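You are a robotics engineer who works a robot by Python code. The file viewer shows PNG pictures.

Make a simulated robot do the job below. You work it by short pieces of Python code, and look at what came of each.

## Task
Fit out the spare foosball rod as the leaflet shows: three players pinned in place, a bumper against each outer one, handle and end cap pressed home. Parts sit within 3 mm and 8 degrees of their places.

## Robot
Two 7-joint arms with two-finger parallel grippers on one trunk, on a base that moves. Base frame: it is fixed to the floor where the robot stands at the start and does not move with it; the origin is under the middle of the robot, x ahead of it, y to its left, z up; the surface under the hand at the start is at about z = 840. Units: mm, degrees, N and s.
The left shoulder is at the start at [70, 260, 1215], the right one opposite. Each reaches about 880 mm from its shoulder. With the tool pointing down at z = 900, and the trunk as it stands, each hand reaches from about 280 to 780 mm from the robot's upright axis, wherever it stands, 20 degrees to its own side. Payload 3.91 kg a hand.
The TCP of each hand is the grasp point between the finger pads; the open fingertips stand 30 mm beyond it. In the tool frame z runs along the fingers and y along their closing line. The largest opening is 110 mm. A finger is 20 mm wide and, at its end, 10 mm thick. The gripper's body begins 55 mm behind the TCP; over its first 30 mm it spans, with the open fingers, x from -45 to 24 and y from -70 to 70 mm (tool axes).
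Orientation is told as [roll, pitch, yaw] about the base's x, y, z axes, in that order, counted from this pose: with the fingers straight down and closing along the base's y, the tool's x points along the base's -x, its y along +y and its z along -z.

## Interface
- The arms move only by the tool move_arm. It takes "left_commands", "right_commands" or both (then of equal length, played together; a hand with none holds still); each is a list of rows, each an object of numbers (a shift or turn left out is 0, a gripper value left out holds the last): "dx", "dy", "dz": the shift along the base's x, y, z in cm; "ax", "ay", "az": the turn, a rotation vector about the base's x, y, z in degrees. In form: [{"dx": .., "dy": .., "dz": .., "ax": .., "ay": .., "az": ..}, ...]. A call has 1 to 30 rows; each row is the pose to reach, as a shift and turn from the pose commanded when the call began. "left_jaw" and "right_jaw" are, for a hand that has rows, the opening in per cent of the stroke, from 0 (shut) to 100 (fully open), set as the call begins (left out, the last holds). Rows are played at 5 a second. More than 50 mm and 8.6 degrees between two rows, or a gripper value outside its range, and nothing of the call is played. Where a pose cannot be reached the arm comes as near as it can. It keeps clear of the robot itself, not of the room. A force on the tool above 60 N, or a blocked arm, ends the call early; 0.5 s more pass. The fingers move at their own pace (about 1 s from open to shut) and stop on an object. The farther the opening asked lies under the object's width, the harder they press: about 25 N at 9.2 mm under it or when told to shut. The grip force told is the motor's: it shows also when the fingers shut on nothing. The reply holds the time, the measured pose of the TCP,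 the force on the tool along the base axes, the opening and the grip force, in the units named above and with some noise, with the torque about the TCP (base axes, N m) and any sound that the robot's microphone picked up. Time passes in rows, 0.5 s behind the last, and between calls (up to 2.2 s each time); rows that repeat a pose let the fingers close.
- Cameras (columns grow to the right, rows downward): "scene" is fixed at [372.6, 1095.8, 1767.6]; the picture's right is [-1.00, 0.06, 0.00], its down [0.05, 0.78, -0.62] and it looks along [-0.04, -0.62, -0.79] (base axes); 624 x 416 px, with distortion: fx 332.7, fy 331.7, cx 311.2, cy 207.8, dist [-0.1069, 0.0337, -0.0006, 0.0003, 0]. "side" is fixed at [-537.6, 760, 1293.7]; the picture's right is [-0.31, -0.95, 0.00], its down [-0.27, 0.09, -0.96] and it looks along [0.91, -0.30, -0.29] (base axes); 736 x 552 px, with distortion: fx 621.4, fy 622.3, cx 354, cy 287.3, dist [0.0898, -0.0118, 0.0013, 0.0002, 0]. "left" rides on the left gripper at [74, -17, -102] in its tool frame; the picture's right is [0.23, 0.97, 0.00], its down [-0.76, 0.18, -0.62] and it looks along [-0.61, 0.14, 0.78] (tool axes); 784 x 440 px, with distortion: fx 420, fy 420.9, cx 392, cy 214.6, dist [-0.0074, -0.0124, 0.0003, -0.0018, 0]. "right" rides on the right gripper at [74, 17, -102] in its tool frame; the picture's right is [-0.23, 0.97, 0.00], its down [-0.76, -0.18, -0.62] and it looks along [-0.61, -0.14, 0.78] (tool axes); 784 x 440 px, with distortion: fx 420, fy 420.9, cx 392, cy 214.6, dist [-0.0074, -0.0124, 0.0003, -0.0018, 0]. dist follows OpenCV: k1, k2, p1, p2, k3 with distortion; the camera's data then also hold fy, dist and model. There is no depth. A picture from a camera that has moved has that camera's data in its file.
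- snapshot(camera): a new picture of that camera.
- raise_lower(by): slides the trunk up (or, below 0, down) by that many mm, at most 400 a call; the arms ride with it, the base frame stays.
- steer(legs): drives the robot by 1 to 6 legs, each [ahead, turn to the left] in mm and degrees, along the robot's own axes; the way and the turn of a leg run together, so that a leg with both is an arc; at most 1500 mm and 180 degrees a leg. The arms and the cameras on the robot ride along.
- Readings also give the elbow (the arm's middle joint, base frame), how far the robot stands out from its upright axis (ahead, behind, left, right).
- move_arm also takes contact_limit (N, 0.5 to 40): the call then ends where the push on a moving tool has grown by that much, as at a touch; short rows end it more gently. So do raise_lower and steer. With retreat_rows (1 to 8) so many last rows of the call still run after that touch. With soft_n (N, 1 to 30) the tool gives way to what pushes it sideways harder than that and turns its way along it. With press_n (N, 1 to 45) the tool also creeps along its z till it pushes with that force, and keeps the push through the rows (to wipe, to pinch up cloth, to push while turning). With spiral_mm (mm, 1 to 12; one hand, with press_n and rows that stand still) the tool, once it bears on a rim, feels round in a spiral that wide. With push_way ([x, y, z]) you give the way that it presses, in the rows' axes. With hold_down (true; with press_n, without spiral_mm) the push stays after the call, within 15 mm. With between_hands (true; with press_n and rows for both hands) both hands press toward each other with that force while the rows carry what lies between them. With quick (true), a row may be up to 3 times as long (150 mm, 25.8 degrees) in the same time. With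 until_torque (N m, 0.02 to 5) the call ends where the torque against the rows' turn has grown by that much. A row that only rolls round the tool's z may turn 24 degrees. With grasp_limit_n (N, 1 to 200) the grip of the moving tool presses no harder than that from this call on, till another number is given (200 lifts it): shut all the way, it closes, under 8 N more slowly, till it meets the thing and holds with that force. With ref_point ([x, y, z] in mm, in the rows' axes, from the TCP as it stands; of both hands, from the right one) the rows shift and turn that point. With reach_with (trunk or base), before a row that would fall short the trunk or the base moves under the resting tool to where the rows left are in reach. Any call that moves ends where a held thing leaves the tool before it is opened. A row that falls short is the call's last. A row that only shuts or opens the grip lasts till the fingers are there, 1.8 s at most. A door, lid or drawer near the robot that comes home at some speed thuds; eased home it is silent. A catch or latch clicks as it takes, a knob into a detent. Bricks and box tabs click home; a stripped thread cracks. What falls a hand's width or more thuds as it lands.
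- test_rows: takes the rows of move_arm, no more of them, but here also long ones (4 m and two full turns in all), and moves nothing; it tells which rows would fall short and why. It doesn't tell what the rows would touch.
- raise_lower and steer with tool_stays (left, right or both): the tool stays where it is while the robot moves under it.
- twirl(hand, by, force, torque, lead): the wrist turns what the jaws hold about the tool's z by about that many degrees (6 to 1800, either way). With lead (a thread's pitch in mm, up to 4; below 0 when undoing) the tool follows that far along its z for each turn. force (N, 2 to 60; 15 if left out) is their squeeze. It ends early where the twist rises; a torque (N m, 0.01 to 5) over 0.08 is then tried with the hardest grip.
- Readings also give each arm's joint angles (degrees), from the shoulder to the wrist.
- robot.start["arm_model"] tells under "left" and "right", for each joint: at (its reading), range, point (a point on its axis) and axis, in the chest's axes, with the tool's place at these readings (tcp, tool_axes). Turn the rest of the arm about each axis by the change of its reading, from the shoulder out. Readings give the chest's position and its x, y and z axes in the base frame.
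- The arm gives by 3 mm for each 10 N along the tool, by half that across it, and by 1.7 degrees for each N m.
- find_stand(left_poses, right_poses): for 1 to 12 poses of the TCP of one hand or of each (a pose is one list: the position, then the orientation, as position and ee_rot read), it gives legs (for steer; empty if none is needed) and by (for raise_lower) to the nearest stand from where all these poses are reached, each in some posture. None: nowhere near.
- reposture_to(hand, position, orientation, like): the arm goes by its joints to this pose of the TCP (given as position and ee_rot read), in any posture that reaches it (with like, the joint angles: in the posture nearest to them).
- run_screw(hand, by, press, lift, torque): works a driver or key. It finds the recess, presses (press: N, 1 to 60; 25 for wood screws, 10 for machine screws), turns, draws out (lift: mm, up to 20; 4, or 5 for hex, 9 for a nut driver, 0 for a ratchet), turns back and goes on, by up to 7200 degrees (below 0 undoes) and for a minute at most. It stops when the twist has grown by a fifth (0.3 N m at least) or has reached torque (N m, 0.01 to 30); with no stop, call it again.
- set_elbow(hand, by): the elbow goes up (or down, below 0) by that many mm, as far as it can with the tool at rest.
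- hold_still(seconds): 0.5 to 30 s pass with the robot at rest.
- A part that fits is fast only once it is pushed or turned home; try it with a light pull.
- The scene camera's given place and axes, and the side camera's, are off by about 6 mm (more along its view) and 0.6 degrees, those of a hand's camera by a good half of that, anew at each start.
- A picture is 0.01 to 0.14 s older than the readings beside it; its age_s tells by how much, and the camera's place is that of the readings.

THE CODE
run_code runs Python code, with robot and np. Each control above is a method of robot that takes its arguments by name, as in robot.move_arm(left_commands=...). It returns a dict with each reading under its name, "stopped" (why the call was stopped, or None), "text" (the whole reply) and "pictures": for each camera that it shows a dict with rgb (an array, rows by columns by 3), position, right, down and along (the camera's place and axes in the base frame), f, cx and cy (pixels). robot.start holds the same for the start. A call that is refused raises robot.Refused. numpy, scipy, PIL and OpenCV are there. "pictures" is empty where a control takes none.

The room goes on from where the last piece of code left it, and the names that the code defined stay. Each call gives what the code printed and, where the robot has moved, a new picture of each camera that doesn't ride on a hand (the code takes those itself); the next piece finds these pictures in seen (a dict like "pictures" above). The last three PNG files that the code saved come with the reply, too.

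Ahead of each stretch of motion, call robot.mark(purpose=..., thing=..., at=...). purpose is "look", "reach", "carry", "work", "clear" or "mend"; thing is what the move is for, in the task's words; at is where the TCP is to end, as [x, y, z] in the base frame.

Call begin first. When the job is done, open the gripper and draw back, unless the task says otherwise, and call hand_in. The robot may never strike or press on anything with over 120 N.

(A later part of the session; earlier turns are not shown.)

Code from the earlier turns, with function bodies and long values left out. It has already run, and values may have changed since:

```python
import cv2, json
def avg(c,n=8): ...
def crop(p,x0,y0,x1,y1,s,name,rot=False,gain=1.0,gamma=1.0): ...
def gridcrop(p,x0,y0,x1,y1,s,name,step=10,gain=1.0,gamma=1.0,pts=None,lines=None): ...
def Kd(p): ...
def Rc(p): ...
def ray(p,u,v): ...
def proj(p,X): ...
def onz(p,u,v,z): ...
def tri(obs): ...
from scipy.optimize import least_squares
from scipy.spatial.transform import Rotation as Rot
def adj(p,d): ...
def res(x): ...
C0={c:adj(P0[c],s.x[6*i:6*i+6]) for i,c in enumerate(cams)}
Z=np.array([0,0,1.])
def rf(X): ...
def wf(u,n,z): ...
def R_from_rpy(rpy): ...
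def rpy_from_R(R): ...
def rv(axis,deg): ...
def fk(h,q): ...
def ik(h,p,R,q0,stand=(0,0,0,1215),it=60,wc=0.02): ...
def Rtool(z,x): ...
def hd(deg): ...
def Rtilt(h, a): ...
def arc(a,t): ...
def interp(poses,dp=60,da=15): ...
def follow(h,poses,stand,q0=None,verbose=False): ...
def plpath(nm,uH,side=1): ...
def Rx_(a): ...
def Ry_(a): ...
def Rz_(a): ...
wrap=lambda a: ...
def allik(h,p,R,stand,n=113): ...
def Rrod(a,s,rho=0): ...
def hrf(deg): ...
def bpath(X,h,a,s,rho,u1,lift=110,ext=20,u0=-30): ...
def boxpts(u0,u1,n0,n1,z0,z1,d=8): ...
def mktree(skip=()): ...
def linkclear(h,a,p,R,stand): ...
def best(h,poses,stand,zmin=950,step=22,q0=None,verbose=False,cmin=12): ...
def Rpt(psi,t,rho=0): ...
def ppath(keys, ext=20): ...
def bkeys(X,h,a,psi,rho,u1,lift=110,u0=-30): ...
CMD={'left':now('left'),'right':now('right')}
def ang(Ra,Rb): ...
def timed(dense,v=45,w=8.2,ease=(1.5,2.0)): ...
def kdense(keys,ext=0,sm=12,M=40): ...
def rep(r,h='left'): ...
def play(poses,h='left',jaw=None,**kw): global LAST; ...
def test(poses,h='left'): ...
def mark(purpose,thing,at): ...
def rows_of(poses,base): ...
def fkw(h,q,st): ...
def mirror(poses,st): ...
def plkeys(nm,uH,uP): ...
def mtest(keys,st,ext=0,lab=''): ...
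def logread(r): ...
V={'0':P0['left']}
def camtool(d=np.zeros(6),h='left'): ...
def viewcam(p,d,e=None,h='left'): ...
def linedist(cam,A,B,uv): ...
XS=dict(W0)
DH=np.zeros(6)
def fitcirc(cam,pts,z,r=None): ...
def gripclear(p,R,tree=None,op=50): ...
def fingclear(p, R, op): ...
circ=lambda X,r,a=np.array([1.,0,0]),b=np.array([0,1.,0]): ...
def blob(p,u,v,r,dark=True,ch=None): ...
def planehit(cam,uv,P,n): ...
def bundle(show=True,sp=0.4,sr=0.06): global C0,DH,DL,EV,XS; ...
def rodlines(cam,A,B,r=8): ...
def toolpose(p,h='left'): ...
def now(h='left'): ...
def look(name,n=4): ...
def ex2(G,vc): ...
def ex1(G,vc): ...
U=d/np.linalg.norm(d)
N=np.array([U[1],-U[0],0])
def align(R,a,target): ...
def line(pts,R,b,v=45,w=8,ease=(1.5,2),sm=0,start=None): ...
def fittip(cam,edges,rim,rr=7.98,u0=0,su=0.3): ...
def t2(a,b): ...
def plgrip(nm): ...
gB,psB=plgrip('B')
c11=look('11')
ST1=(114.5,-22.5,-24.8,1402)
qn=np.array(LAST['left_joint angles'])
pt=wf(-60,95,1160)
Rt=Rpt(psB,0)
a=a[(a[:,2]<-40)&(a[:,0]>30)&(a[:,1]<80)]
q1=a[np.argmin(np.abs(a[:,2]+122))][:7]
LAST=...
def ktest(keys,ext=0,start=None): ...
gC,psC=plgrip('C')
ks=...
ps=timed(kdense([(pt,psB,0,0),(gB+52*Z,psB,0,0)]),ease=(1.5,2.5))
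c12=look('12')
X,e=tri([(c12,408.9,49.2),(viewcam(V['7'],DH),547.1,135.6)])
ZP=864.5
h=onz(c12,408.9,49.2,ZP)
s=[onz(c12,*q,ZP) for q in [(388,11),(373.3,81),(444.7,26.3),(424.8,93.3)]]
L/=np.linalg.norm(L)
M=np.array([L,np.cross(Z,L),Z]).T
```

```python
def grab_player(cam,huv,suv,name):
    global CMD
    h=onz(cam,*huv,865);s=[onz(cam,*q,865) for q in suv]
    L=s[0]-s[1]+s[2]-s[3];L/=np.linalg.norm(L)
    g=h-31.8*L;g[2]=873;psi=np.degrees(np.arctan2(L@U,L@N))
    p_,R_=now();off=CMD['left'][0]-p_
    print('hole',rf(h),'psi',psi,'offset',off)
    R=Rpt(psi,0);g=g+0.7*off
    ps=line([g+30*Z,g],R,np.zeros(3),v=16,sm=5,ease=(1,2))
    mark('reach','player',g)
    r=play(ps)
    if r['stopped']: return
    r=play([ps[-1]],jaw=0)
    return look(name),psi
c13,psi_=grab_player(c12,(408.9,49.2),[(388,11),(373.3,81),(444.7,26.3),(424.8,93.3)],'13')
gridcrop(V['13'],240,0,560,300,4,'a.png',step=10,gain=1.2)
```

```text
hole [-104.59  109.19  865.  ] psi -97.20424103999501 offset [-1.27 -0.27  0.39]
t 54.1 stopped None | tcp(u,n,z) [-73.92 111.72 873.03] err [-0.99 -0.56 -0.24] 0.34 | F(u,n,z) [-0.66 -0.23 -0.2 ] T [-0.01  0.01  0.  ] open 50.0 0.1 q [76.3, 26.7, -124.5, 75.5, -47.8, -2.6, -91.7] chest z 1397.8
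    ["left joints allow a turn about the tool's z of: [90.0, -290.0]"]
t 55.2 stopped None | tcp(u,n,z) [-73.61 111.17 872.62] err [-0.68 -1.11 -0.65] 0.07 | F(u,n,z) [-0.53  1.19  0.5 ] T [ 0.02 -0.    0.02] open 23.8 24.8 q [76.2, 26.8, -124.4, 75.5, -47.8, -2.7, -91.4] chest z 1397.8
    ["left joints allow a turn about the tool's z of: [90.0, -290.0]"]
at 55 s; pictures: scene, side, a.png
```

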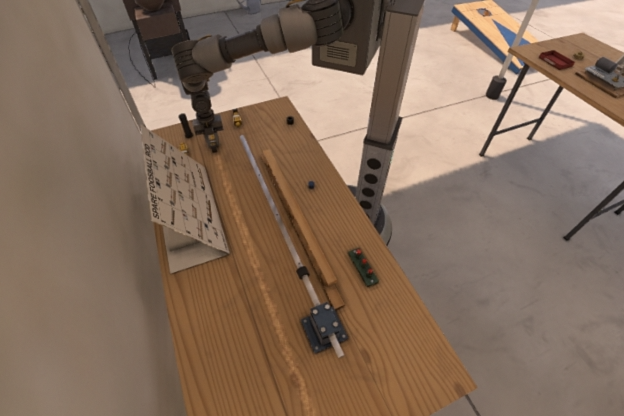

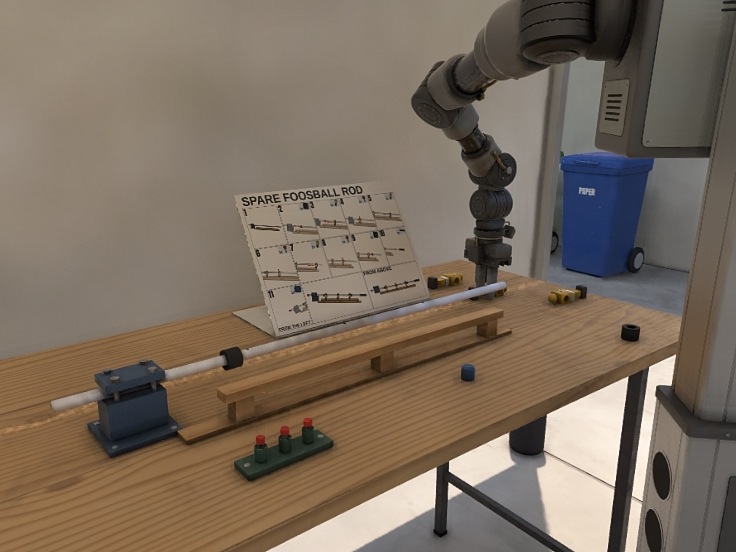

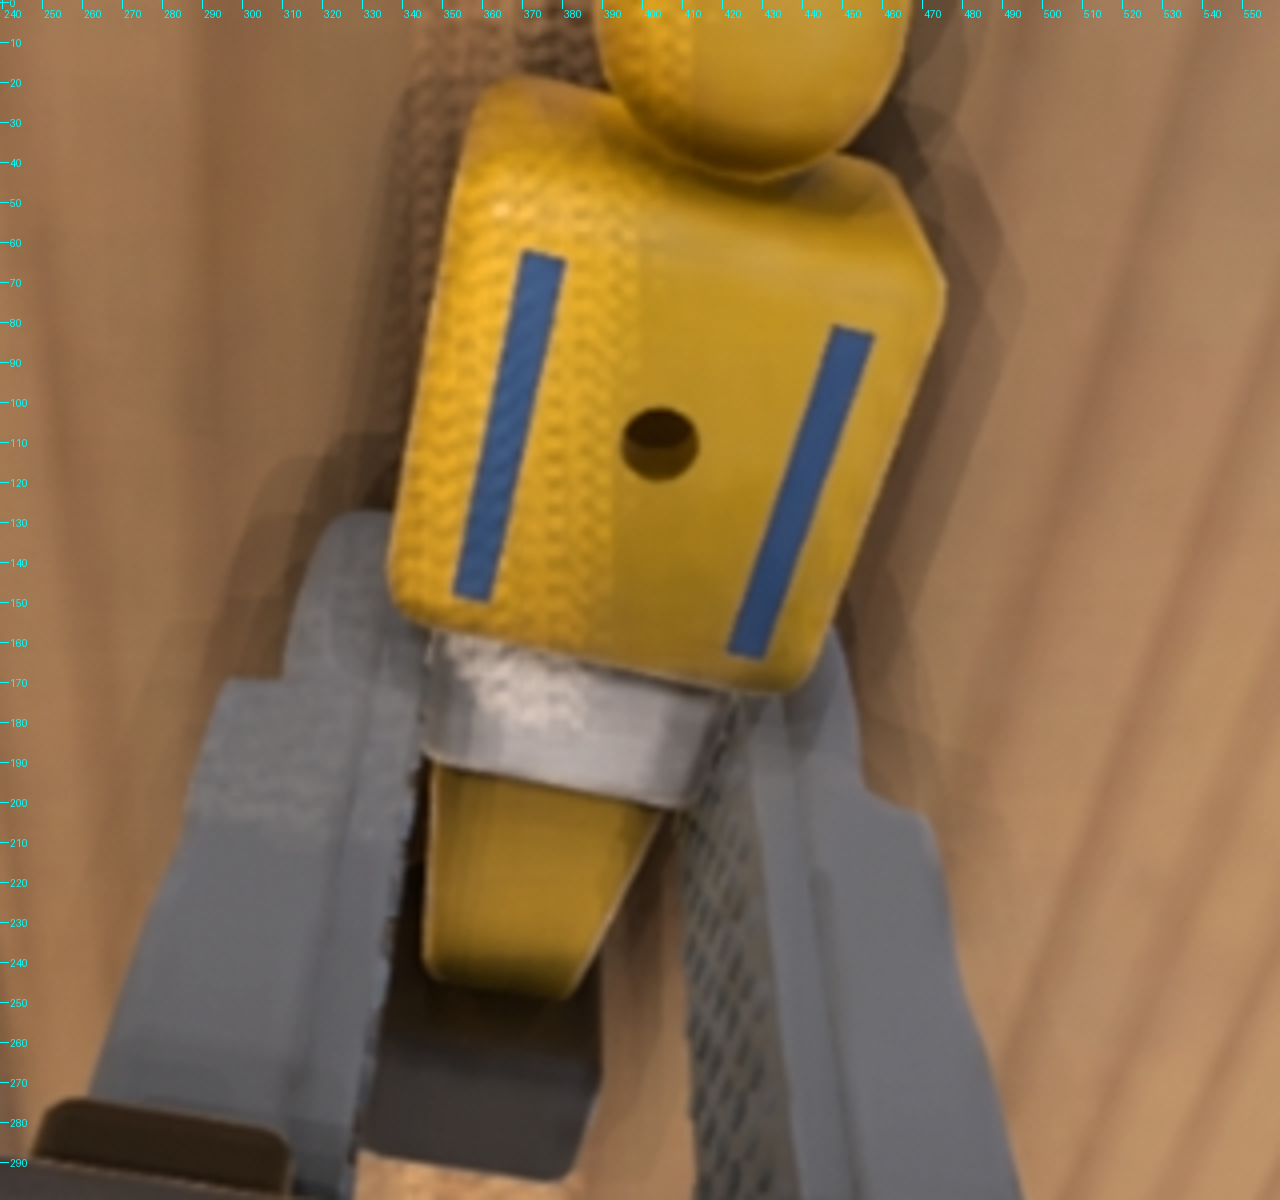

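```python
def contours(mask_f,level,s=4):
    big=cv2.resize(mask_f.astype(np.float32),None,fx=s,fy=s,interpolation=cv2.INTER_CUBIC)
    cs,_=cv2.findContours((big>level).astype(np.uint8),cv2.RETR_EXTERNAL,cv2.CHAIN_APPROX_NONE)
    return [((c[:,0,:]+0.5)/s-0.5,cv2.contourArea(c)/s/s) for c in cs]
def rays(cam,uv):
    K,d=Kd(cam);x=cv2.undistortPointsIter(np.array(uv,float).reshape(-1,1,2),K,d,None,None,(3,30,1e-8))[:,0];r=np.c_[x,np.ones(len(x))]@Rc(cam).T;return r/np.linalg.norm(r,axis=1)[:,None]
def hits(cam,uv,P,n):
    r=rays(cam,uv);o=np.array(cam['position']);return o+r*(((P-o)@n)/(r@n))[:,None]
def stripes(img,box=(0,0,784,440),amin=60):
    a=img['rgb'].astype(float);f=(a[...,2]-a[...,0])/(a[...,2]+a[...,0]+5)
    m=np.full(f.shape,-1.);x0,y0,x1,y1=box;m[y0:y1,x0:x1]=f[y0:y1,x0:x1]
    out=[]
    for c,ar in contours(m,0.16):
        if ar<amin: continue
        (cx,cy),(w,h),_=cv2.minAreaRect(c.astype(np.float32))
        if max(w,h)>4*min(w,h): out.append(c)
    return out
SM=[-15.0,11.0,10.5,1.5]
def plfit(cam,img,huv,z0=None,R0=None,box=(0,0,784,440),tilt=True,model=None,P0_=None):
    S=stripes(img,box);S=sorted(S,key=lambda c:np.linalg.norm(c.mean(0)-huv))[:2];assert len(S)==2,len(S)
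    pts=np.vstack([c[::6] for c in S]);m=model or SM
    def f(x):
        R=R0@Rot.from_rotvec(np.radians(x[3:6])).as_matrix();P=x[:3];X=(hits(cam,pts,P,R[:,2])-P)@R
        g=x[6];d=np.maximum(np.abs(X[:,0]-(m[0]+m[1])/2)-(m[1]-m[0])/2,np.abs(np.abs(X[:,1])-m[2])-m[3])+g
        h=(hits(cam,[huv],P,R[:,2])[0]-P)@R
        return np.r_[d/0.15,h[:2]/0.04,x[3]/0.3,x[4]/(1.5 if tilt else 0.01)]
    s=least_squares(f,np.r_[P0_,0,0,0,0],loss='soft_l1');x=s.x
    return x[:3],R0@Rot.from_rotvec(np.radians(x[3:6])).as_matrix(),np.round(x[3:],2),round(np.std(s.fun[:-4])*0.15,3)
def holeuv(img,u,v,r):
    a=img['rgb'].astype(float)[...,0];x0,y0=int(u-2*r),max(0,int(v-2*r));s=a[y0:int(v+2*r),x0:int(u+2*r)]
    bg=np.median(s);cs=contours(-s,-(bg*0.72));c=min([c for c,ar in cs if ar>8],key=lambda c:np.linalg.norm(c.mean(0)+[x0-u,y0-v]))
    (cx,cy),ax,_=cv2.fitEllipse(c.astype(np.float32));return np.array([cx+x0,cy+y0]),ax
for v,uv,r_ in (('12',(408.9,49.2),7),('13',(404.4,110.4),9.5)):
    cam=viewcam(V[v],DH);hu,ax=holeuv(V[v],*uv,r_);R0=np.array([hrf(psi_),np.cross(Z,hrf(psi_)),Z]).T
    P,R,x,e=plfit(cam,V[v],hu,R0=R0,P0_=onz(cam,*hu,865));p,Rt=toolpose(V[v])
    print(v,hu,ax,rf(P),x,e,'in tool',(P-p)@Rt)
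    S=stripes(V[v]);X=(hits(cam,np.vstack(S),P,R[:,2])-P)@R;print(X[:,0].min(),X[:,0].max(),[ (round(np.percentile(X[X[:,1]*sg>0,1],15),2),round(np.percentile(X[X[:,1]*sg>0,1],85),2)) for sg in(1,-1)])
```

```text
12 [409.01  49.34] (14.052842140197754, 14.965560913085938) [-104.41  109.11  864.56] [ 0.08 -0.35 -0.41  0.61] 0.049 in tool [31.75  2.82 59.98]
-46.254427266158814 10.465431260333444 [(np.float64(9.7), np.float64(133.74)), (np.float64(-11.43), np.float64(-9.57))]
13 [404.46 110.6 ] (18.48650360107422, 19.362199783325195) [-103.49  107.26  864.05] [-0.16 -0.3   0.15  0.43] 0.041 in tool [30.14  0.15  8.57]
-14.683125199670961 10.620147682653108 [(np.float64(9.43), np.float64(11.56)), (np.float64(-11.61), np.float64(-9.4))]
at 55 s; pictures: none, as the robot has not moved
```

```python
def inhand(name,uv):
    cam=camtool(DH);hu,ax=holeuv(V[name],*uv,9.5)
    R0=np.diag([1.,-1,-1]);P,R,x,e=plfit(cam,V[name],hu,R0=R0,P0_=planehit(cam,hu,np.array([0,0,8.5]),Z))
    print('hole px',hu,'in tool',P,'rot',x,e);return P,R
PH,PR=inhand('13',(404.4,110.4));PB=PH-13*PR[:,2]
RP=align(Rpt(0,-1.5),PR[:,1],U)
print(PB,rpy_from_R(RP))
def carry_player(psi0,via):
    p_,R_=CMD['left'];end=wf(-25.5,0,908.9)-RP@PB
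    ks=[(p_,psi0,0,0),(p_+40*Z,psi0+4*np.sign(-psi0),0,0)]+via+[(end-22*U+2*Z,0,-1.5,0),(end,0,-1.5,0)]
    D=kdense(ks,0,sm=9);dR=Rot.from_matrix(RP@D[-1][1].T).as_rotvec();d0=Rot.from_matrix(R_@D[0][1].T).as_rotvec();n=len(D)
    D=[(p,Rot.from_rotvec(dR*i/(n-1)+d0*(1-i/(n-1))).as_matrix()@R) for i,(p,R) in enumerate(D)]
    return timed(D,v=35,ease=(2,3))
ps=carry_player(psi_,[]);print(len(ps),[min(gripclear(*q,op=24)[:5]) for q in ps])
mark('carry','player',wf(620,0,909)-RP@PB)
r=play(ps);c14=look('14');p14,R14=toolpose(V['14']);PH2,PR2=inhand('14',(404.4,110.4))
print('bore',rf(p14+R14@PB))
gridcrop(V['14'],180,0,500,220,5,'a.png',step=10,gain=1.2,lines=[proj(c14,circ(wf(0,0,908.8),7.98,N,Z))])
```

```text
hole px [404.46 110.6 ] in tool [30.13  0.15  8.57] rot [-0.15 -0.31  0.08  0.43] 0.041
[30.2   0.19 21.57] [  -0.15   -1.5  -160.68]
16 [55, 66, 72, 76, 74, 70, 63, 53, 41, 31, 23, 23, 23, 22, 17, 15]
t 58.9 stopped None | tcp(u,n,z) [-23.8  -29.93 930.8 ] err [ 1.53 -0.3  -0.45] 0.33 | F(u,n,z) [ 0.29 -0.22 -1.9 ] T [-0.01 -0.03  0.02] open 23.8 24.7 q [69.3, 33.9, -105.7, 110.5, -69.1, -23.8, 28.1] chest z 1401.2
    ["left joints allow a turn about the tool's z of: [210.0, -140.0]"]
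hole px [404.4  110.65] in tool [30.07  0.17  8.66] rot [-0.11 -0.11  0.07  0.43] 0.032
bore [-24.03  -0.39 908.33]
at 59 s; pictures: scene, side, a.png
```

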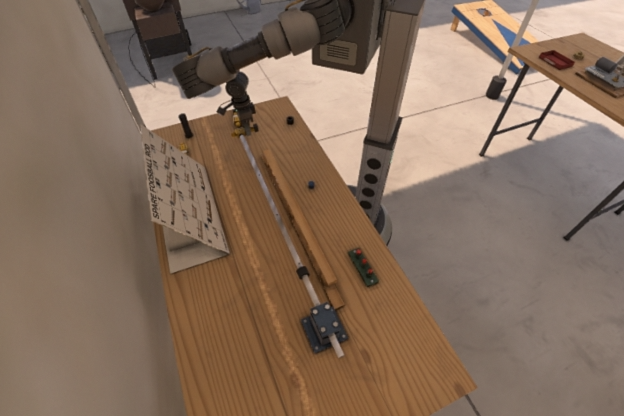

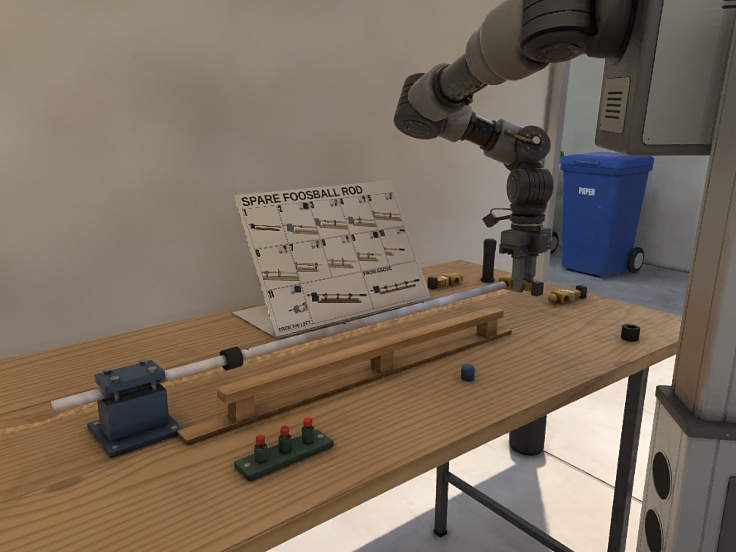

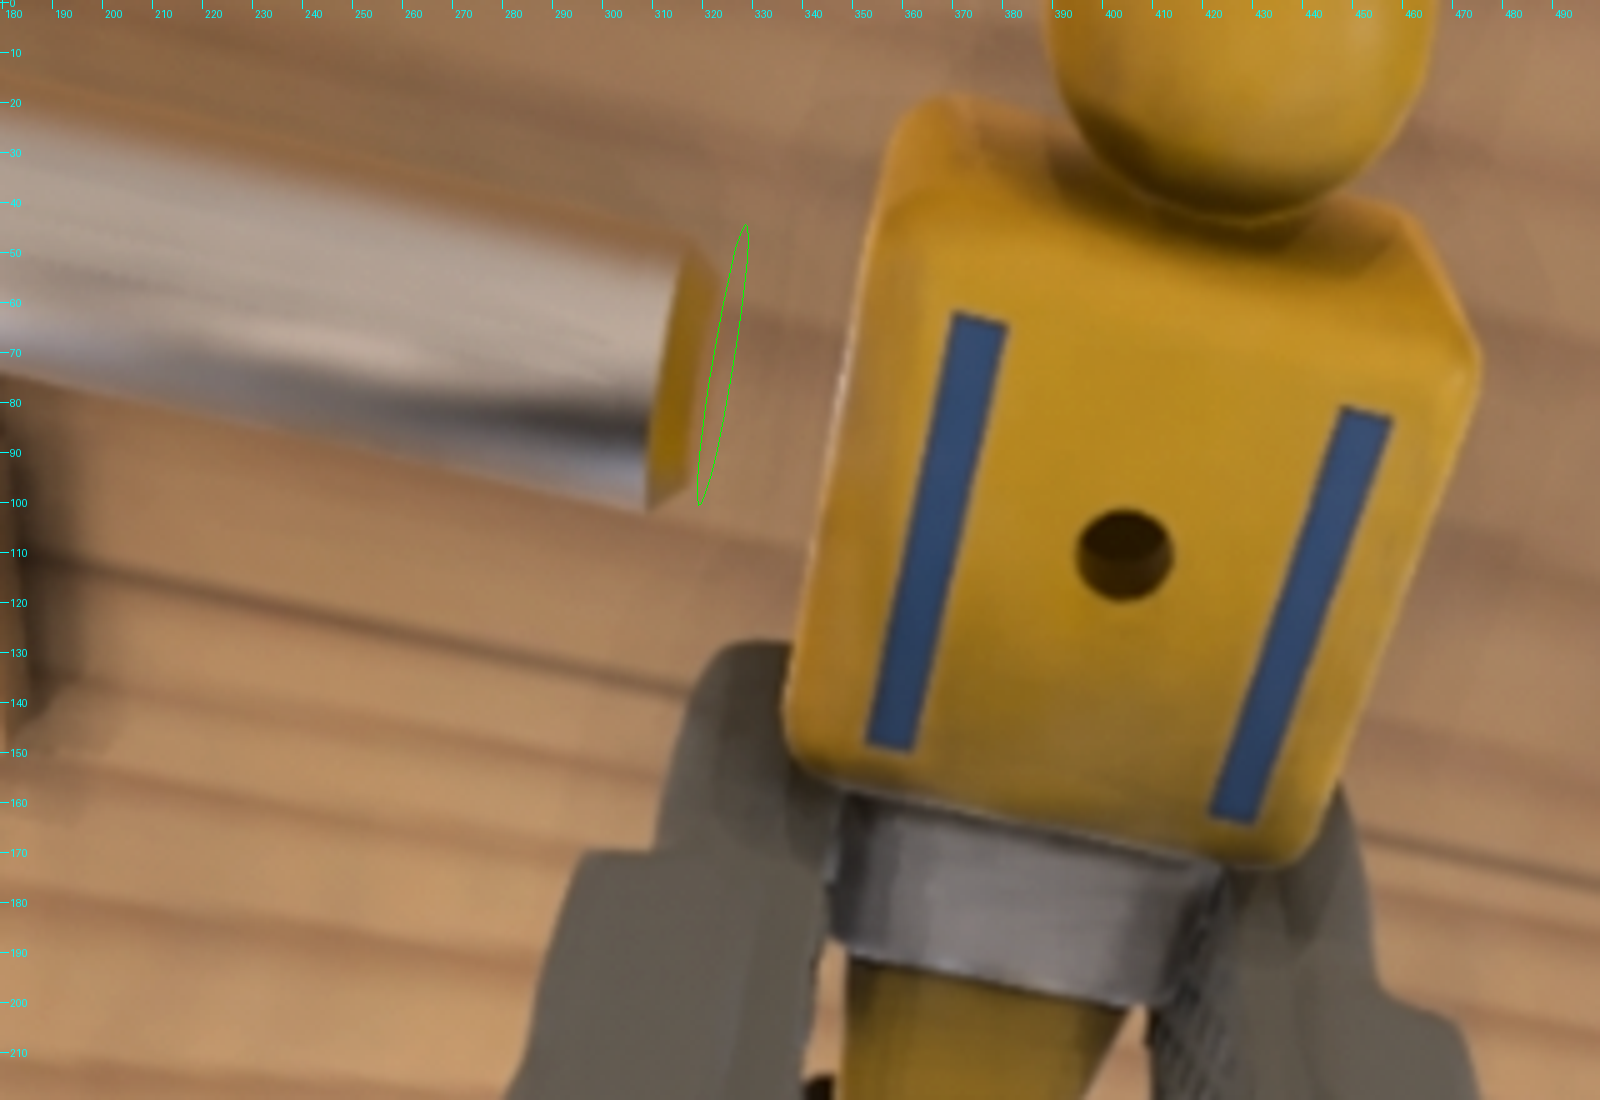

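```python
def rod_n(cam,edges,z):
    f=lambda x:[abs((cam['position']-wf(0,x[0],z))@np.cross(ray(cam,*q),U))/np.linalg.norm(np.cross(ray(cam,*q),U))-7.98 for q in edges]
    s=least_squares(f,[0.]);return s.x[0],np.round(s.fun,2)
nr,e=rod_n(c14,[(200,79),(260,91.5),(305,100.8),(200,18.5),(310,44.5)],908.8);print(nr,e)
b=rf(p14+R14@PB);nP=nr-b[1];zP=908.9+0.6*(908.8-b[2]);print(nP,zP)
ps=line([wf(-21,nP,zP),wf(22,nP,zP)],RP,PB,v=4.8,ease=(1,1))
r=play(ps,contact_limit=6);c15=look('15');p15,R15=toolpose(V['15']);print('bore',rf(p15+R15@PB));_=inhand('15',(404.4,110.4))
gridcrop(V['15'],180,0,600,220,3.5,'a.png',step=10,gain=1.2)
```

```text
-1.272220346512906 [ 0.14 -0.03 -0.2  -0.05 -0.04]
-0.8809148792370605 909.1845556876301
t 60.4 stopped stopped in row 5 (left hand): the force on the tool changed by as much as was asked; the commanded pose now lies on the row's line, as far along as the tool got | tcp(u,n,z) [-13.05 -30.21 931.21] err [0. 0. 0.] 0.0 | F(u,n,z) [ 1.17 -0.01 -3.2 ] T [ 0.05 -0.06  0.05] open 23.8 24.6 q [69.0, 35.3, -105.7, 112.2, -69.1, -24.4, 28.2] chest z 1401.1
    ["left joints allow a turn about the tool's z of: [210.0, -140.0]", "stopped in row 5 (left hand): the force on the tool changed by as much as was asked; the commanded pose now lies on the row's line, as far along as the tool got"]
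bore [-13.17  -0.82 908.56]
hole px [404.39 110.57] in tool [30.11  0.16  8.65] rot [-0.1  -0.02  0.05  0.43] 0.029
at 60 s; pictures: scene, side, a.png
```

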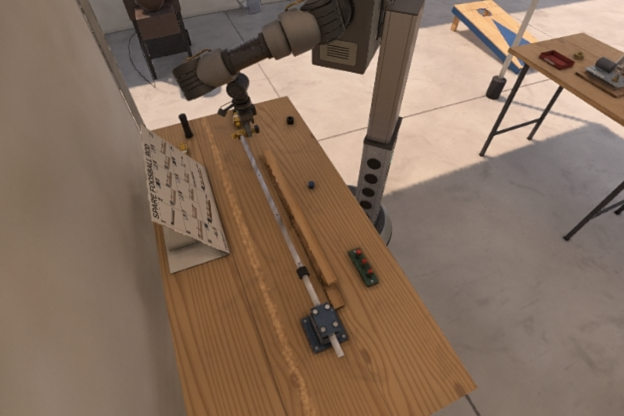

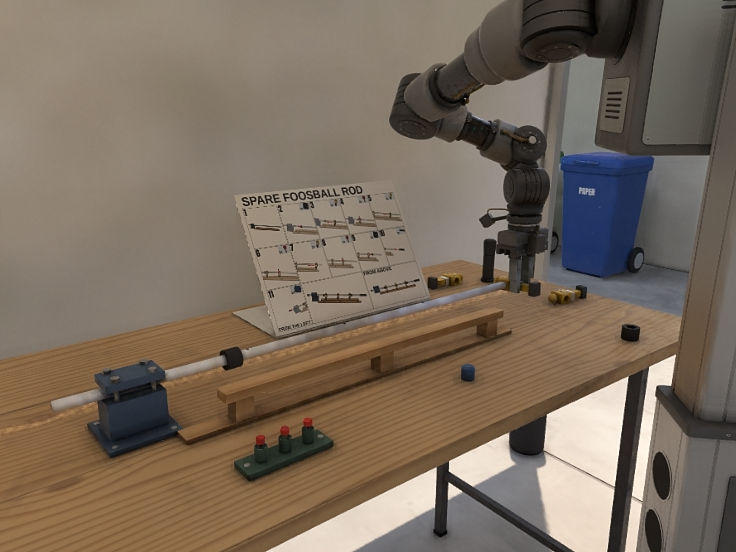

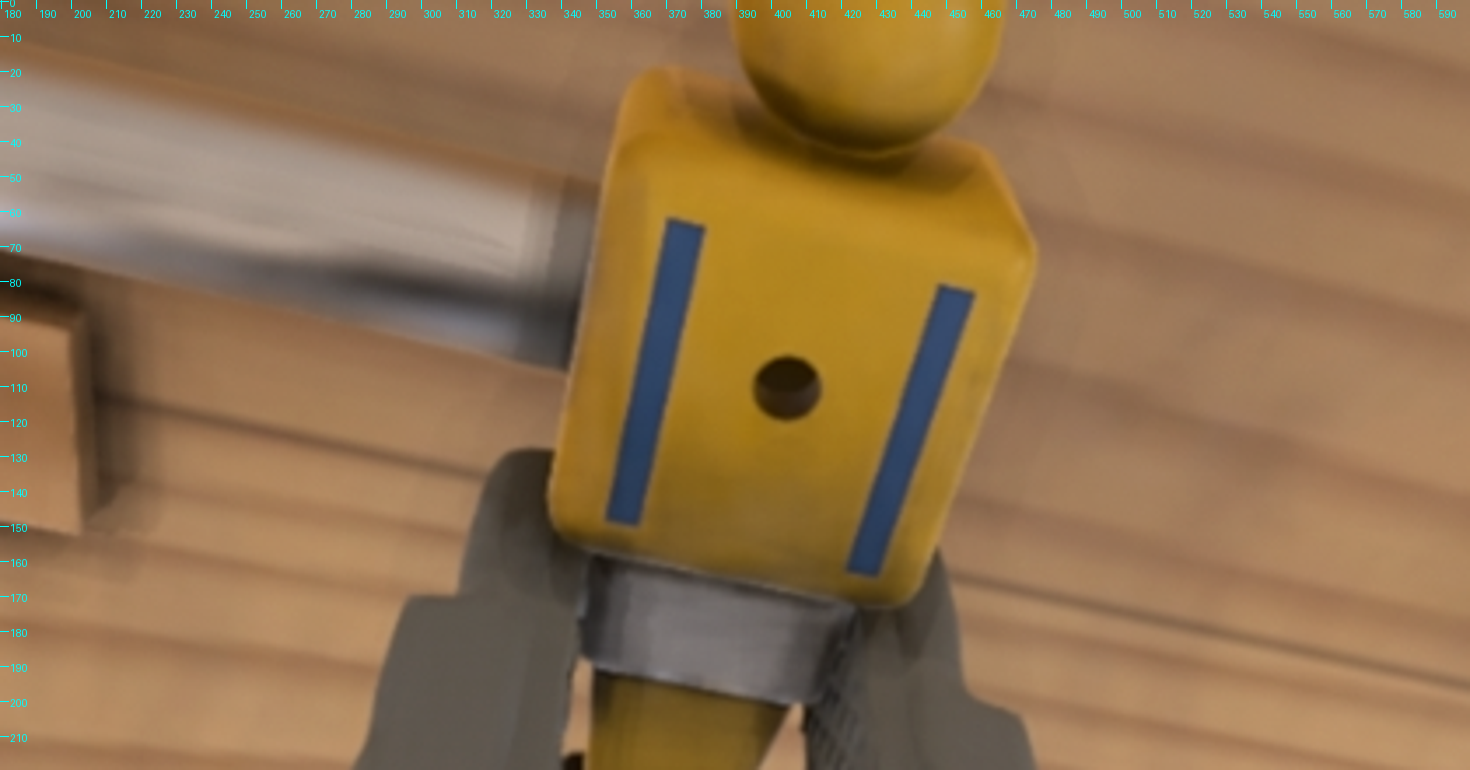

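```python
def resync(ps,prev):
    # after a contact stop the command lies on the rows' line
    p_=now()[0];pts=[prev]+list(ps);bestd=1e9
    for (a,Ra),(b,Rb) in zip(pts[:-1],pts[1:]):
        d=b-a;t=np.clip((p_-a)@d/max(d@d,1e-9),0,1);q=a+t*d
        if np.linalg.norm(q-p_)<bestd: bestd=np.linalg.norm(q-p_);out=(q,Rot.from_rotvec(Rot.from_matrix(Rb@Ra.T).as_rotvec()*t).as_matrix()@Ra)
    return out
def play(poses,h='left',jaw=None,**kw):
    global LAST
    assert len(poses)<=30,len(poses)
    prev=CMD[h];a={h+'_commands':rows_of(poses,prev)}
    if jaw is not None:a[h+'_jaw']=float(jaw)/110*100
    r=robot.move_arm(**a,**kw);LAST=r
    if r['stopped'] and "row's line" in r['stopped']: CMD[h]=resync(poses,prev)
    elif r['stopped'] or 'soft_n' in kw or 'press_n' in kw: CMD[h]=now(h)
    else: CMD[h]=poses[-1]
    rep(r,h);return r
CMD['left']=(wf(-13.5,nP,zP)-RP@PB,RP)
zP-=1.0
ps=line([wf(-10,nP,zP),wf(25,nP,zP)],RP,PB,v=4.8,ease=(1,1))
r=play(ps,contact_limit=10);print('bore',rf(now()[0]+now()[1]@PB))
```

```text
t 62.7 stopped None | tcp(u,n,z) [ 23.86 -30.81 930.72] err [-1.31 -0.3   0.18] 0.11 | F(u,n,z) [ 0.58 -0.75  0.7 ] T [-0.04  0.02  0.04] open 23.8 25.6 q [67.5, 40.3, -106.6, 117.3, -68.4, -27.9, 27.7] chest z 1401.2
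    ["left joints allow a turn about the tool's z of: [200.0, -140.0]"]
bore [ 23.62  -1.19 908.35]
at 63 s; pictures: scene, side
```

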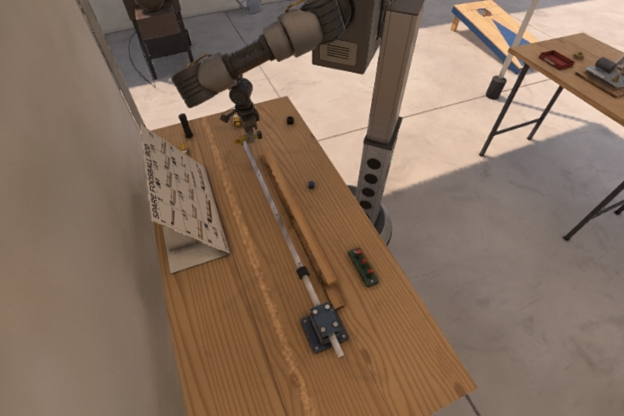

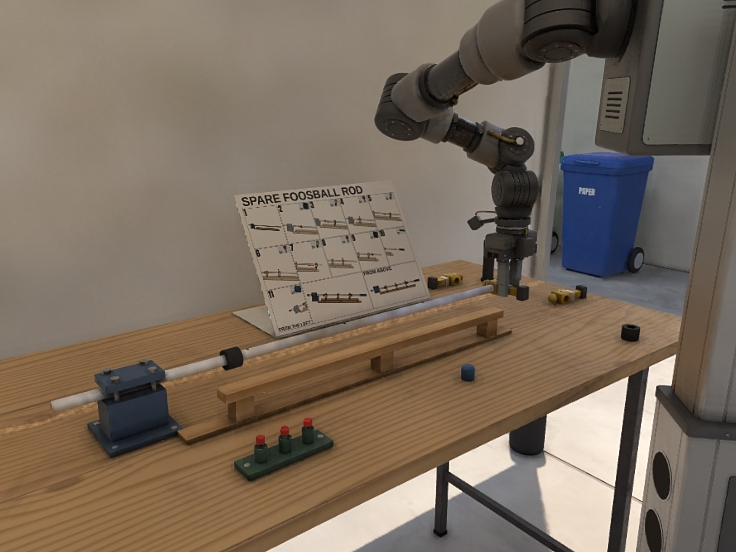

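```python
sd=avg('side',4)
p_,R_=now();Rw=R_@PR;Bc=p_+R_@PB
ft=[Bc+Rw@np.array([x,y,z]) for x,y,z in[(-74,-11,-15),(-74,11,-15),(-60,11,-15),(-74,-11,15),(-74,11,15),(-60,11,15)]]
print([rf(x) for x in ft])
rl=[wf(u,n,893.8) for u,n in [(100,-54.5),(100,-80.5),(200,-54.5),(200,-80.5)]]
gridcrop(sd,455,270,545,335,16,'a.png',step=5,gain=1.4,pts=proj(C0['side'],ft+rl))
c=viewcam(V['6'],DH)
for q in [(735.5,242.5),(724,282.5)]: print(rf(onz(c,*q,893.8)))
print(tri([(c,735.5,243),(C0['side'],493,306.5),(c11,518.5,181)]))
```

```text
[array([ 12.72, -75.51, 894.94]), array([ 34.72, -75.48, 894.92]), array([ 34.7 , -61.48, 894.62]), array([ 12.75, -74.87, 924.94]), array([ 34.75, -74.83, 924.91]), array([ 34.73, -60.84, 924.61])]
[101.63 -54.47 893.8 ]
[ 99.58 -84.56 893.8 ]
(array([500.63, 118.4 , 889.25]), [array([ 2. , -3.9]), array([-0.2,  0.5]), array([2.5, 1.3])])
at 63 s; pictures: a.png
```

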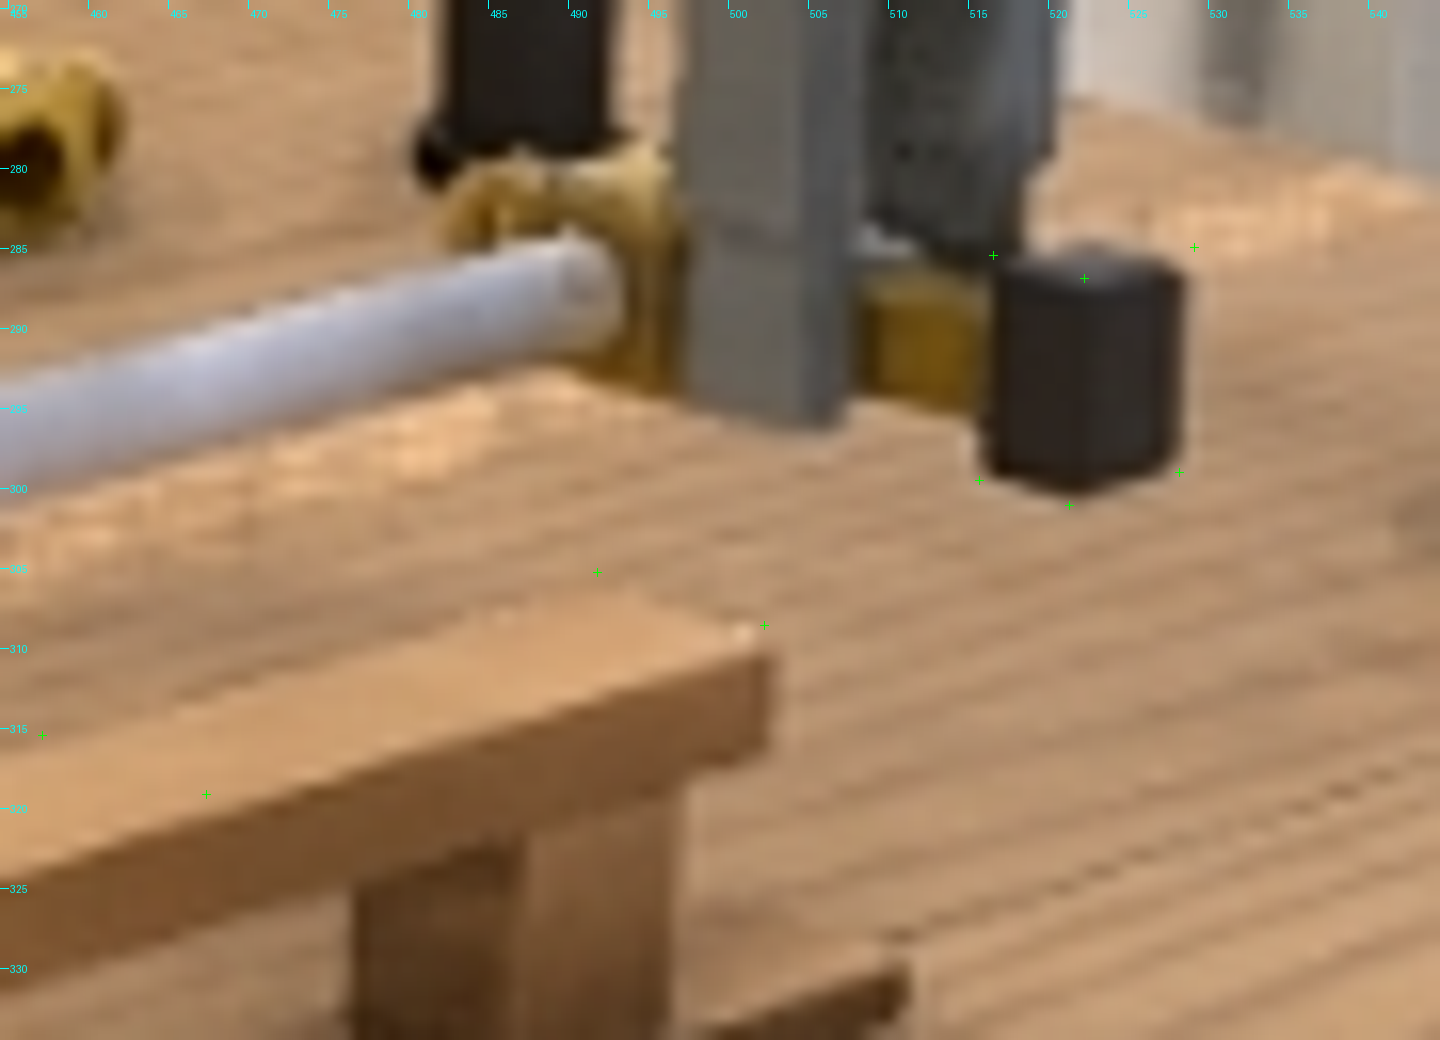

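```python
ps=line([wf(310,nP+0.2,zP+0.5)],RP,PB,v=22,ease=(3,2))
r=play(ps);print('bore',rf(now()[0]+now()[1]@PB))
F=np.array(r['left_ft_force'])
```

```text
t 66.4 stopped None | tcp(u,n,z) [308.72 -30.62 931.17] err [-1.45 -0.31  0.13] 0.28 | F(u,n,z) [ 0.08  0.67 -2.2 ] T [ 0.1  -0.02 -0.04] open 23.8 25.0 q [46.7, 87.0, -110.6, 128.7, -33.8, -34.7, -23.5] chest z 1401.2
    ["left joints allow a turn about the tool's z of: [140.0, -190.0]"]
bore [308.45  -1.08 908.7 ]
at 66 s; pictures: scene, side
```

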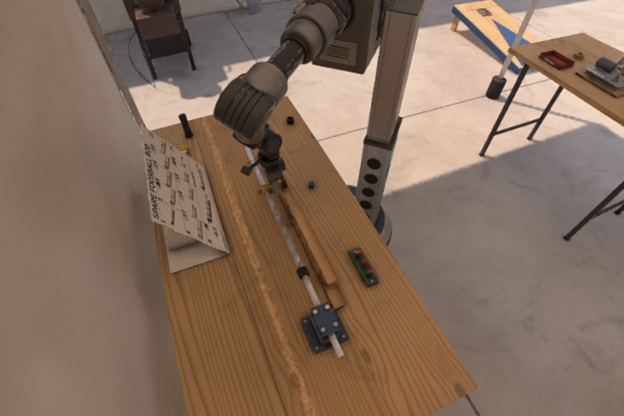

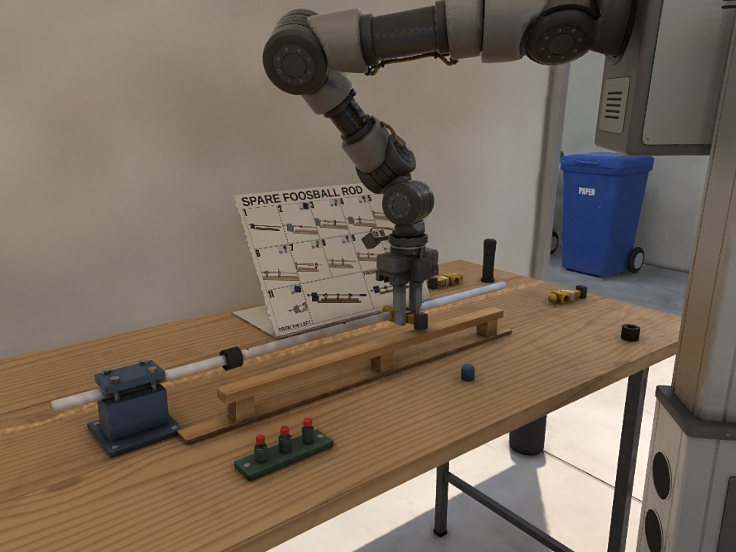

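```python
ok=ktest([(wf(620,-30,931),0,0,0)]+ks[4:],0,(CMD['left'][0],0,-1.5,0))
if ok:
    zP+=0.3
    ps=line([wf(592,nP+0.3,zP+0.3)],RP,PB,v=22,ease=(2,2.5))
    r=play(ps);c16=look('16');p16,R16=toolpose(V['16']);print('bore',rf(p16+R16@PB));PH2,PR2=inhand('16',(404.4,110.4))
    gridcrop(V['16'],120,0,500,220,4,'a.png',step=10,gain=1.2,pts=proj(c16,[wf(620,0,917.2)]))
```

```text
[3, 4, 6, 7, 8, 10, 11, 12, 17, 20, 21] every row is in reach
t 70.1 stopped None | tcp(u,n,z) [590.8  -30.73 932.42] err [-1.38 -0.52  1.28] 0.33 | F(u,n,z) [-1.4   0.36 -4.  ] T [ 0.08 -0.02 -0.07] open 23.8 25.0 q [17.8, 98.0, -126.4, 97.5, 16.9, 1.6, -50.9] chest z 1398.6
    ["left joints allow a turn about the tool's z of: [120.0, -230.0]"]
bore [590.48  -1.2  909.94]
hole px [404.44 110.25] in tool [30.12  0.17  8.83] rot [-0.08  0.32 -0.02  0.54] 0.034
at 70 s; pictures: scene, side, a.png
```

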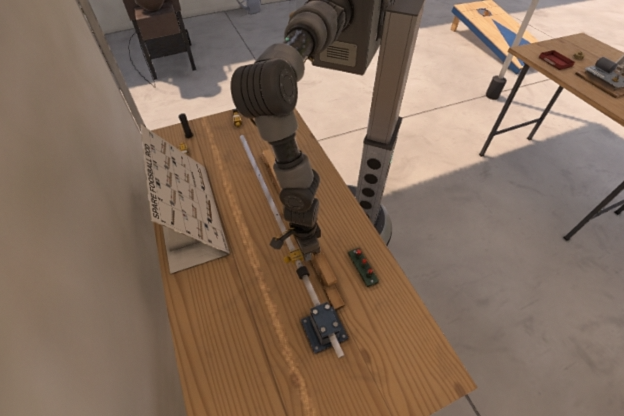

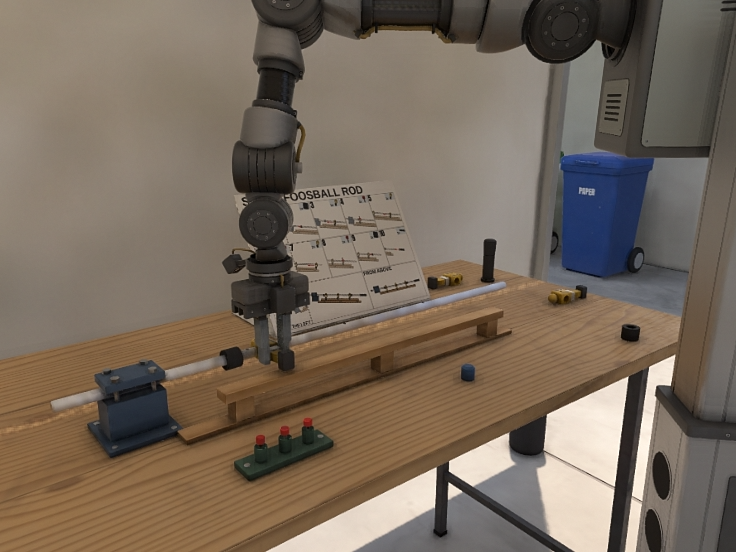

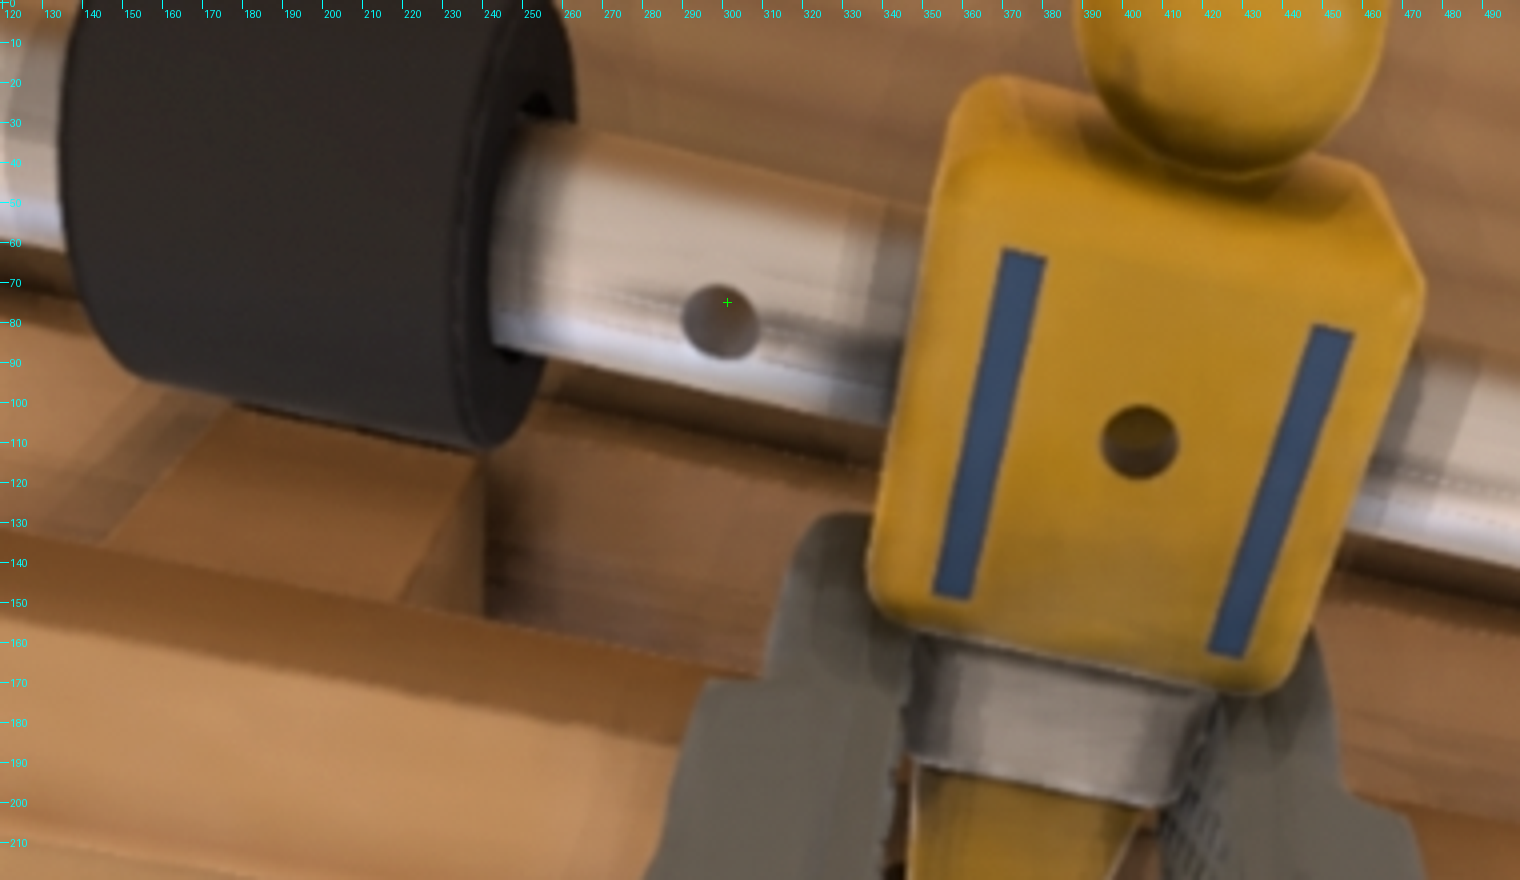

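```python
ct=camtool(DH)
def hole_gap(uv,PH_,PR_,sag=0.4):
    X=planehit(ct,uv,PH_-(13-7.8+sag)*PR_[:,2],PR_[:,2]);d=(X-PH_)@PR_;return d
d=hole_gap((299.7,79.8),PH2,PR2);print('rod hole in player frame',d)
db=(planehit(ct,(243,84),PH2-(13-2.7)*PR2[:,2],PR2[:,2])-PH2)@PR2;print('bumper face',db)
uP1=592+d[1];nP+=0.3;zP+=0.3-0.9
RP2=rv(U,0)@align(Rpt(0,1.3),PR[:,1],U)
ps=line([wf(uP1-8,nP,zP),wf(uP1,nP,zP)],RP2,PB,v=7,ease=(1,2))
r=play(ps);c17=look('17');p17,R17=toolpose(V['17']);print('bore',rf(p17+R17@PB));PH3,PR3=inhand('17',(404.4,110.4))
gridcrop(V['17'],120,0,500,220,4,'a.png',step=10,gain=1.2)
gridcrop(V['17'],388,95,422,127,25,'b.png',step=5,gain=3)
```

```text
rod hole in player frame [-0.52 29.85 -5.6 ]
bumper face [ -7.57  46.39 -10.3 ]
t 71.6 stopped None | tcp(u,n,z) [620.88 -31.22 929.23] err [-1.15  0.04  0.46] 0.27 | F(u,n,z) [-0.53 -0.29  0.9 ] T [ 0.06 -0.02 -0.02] open 23.8 25.0 q [11.9, 93.7, -130.5, 91.1, 29.3, 1.9, -47.4] chest z 1403.6
    ["left joints allow a turn about the tool's z of: [120.0, -220.0]"]
bore [620.59  -0.6  908.25]
hole px [404.43 110.88] in tool [30.06  0.16  8.81] rot [ 0.01  0.27 -0.01  0.53] 0.04
at 72 s; pictures: scene, side, a.png, b.png
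```

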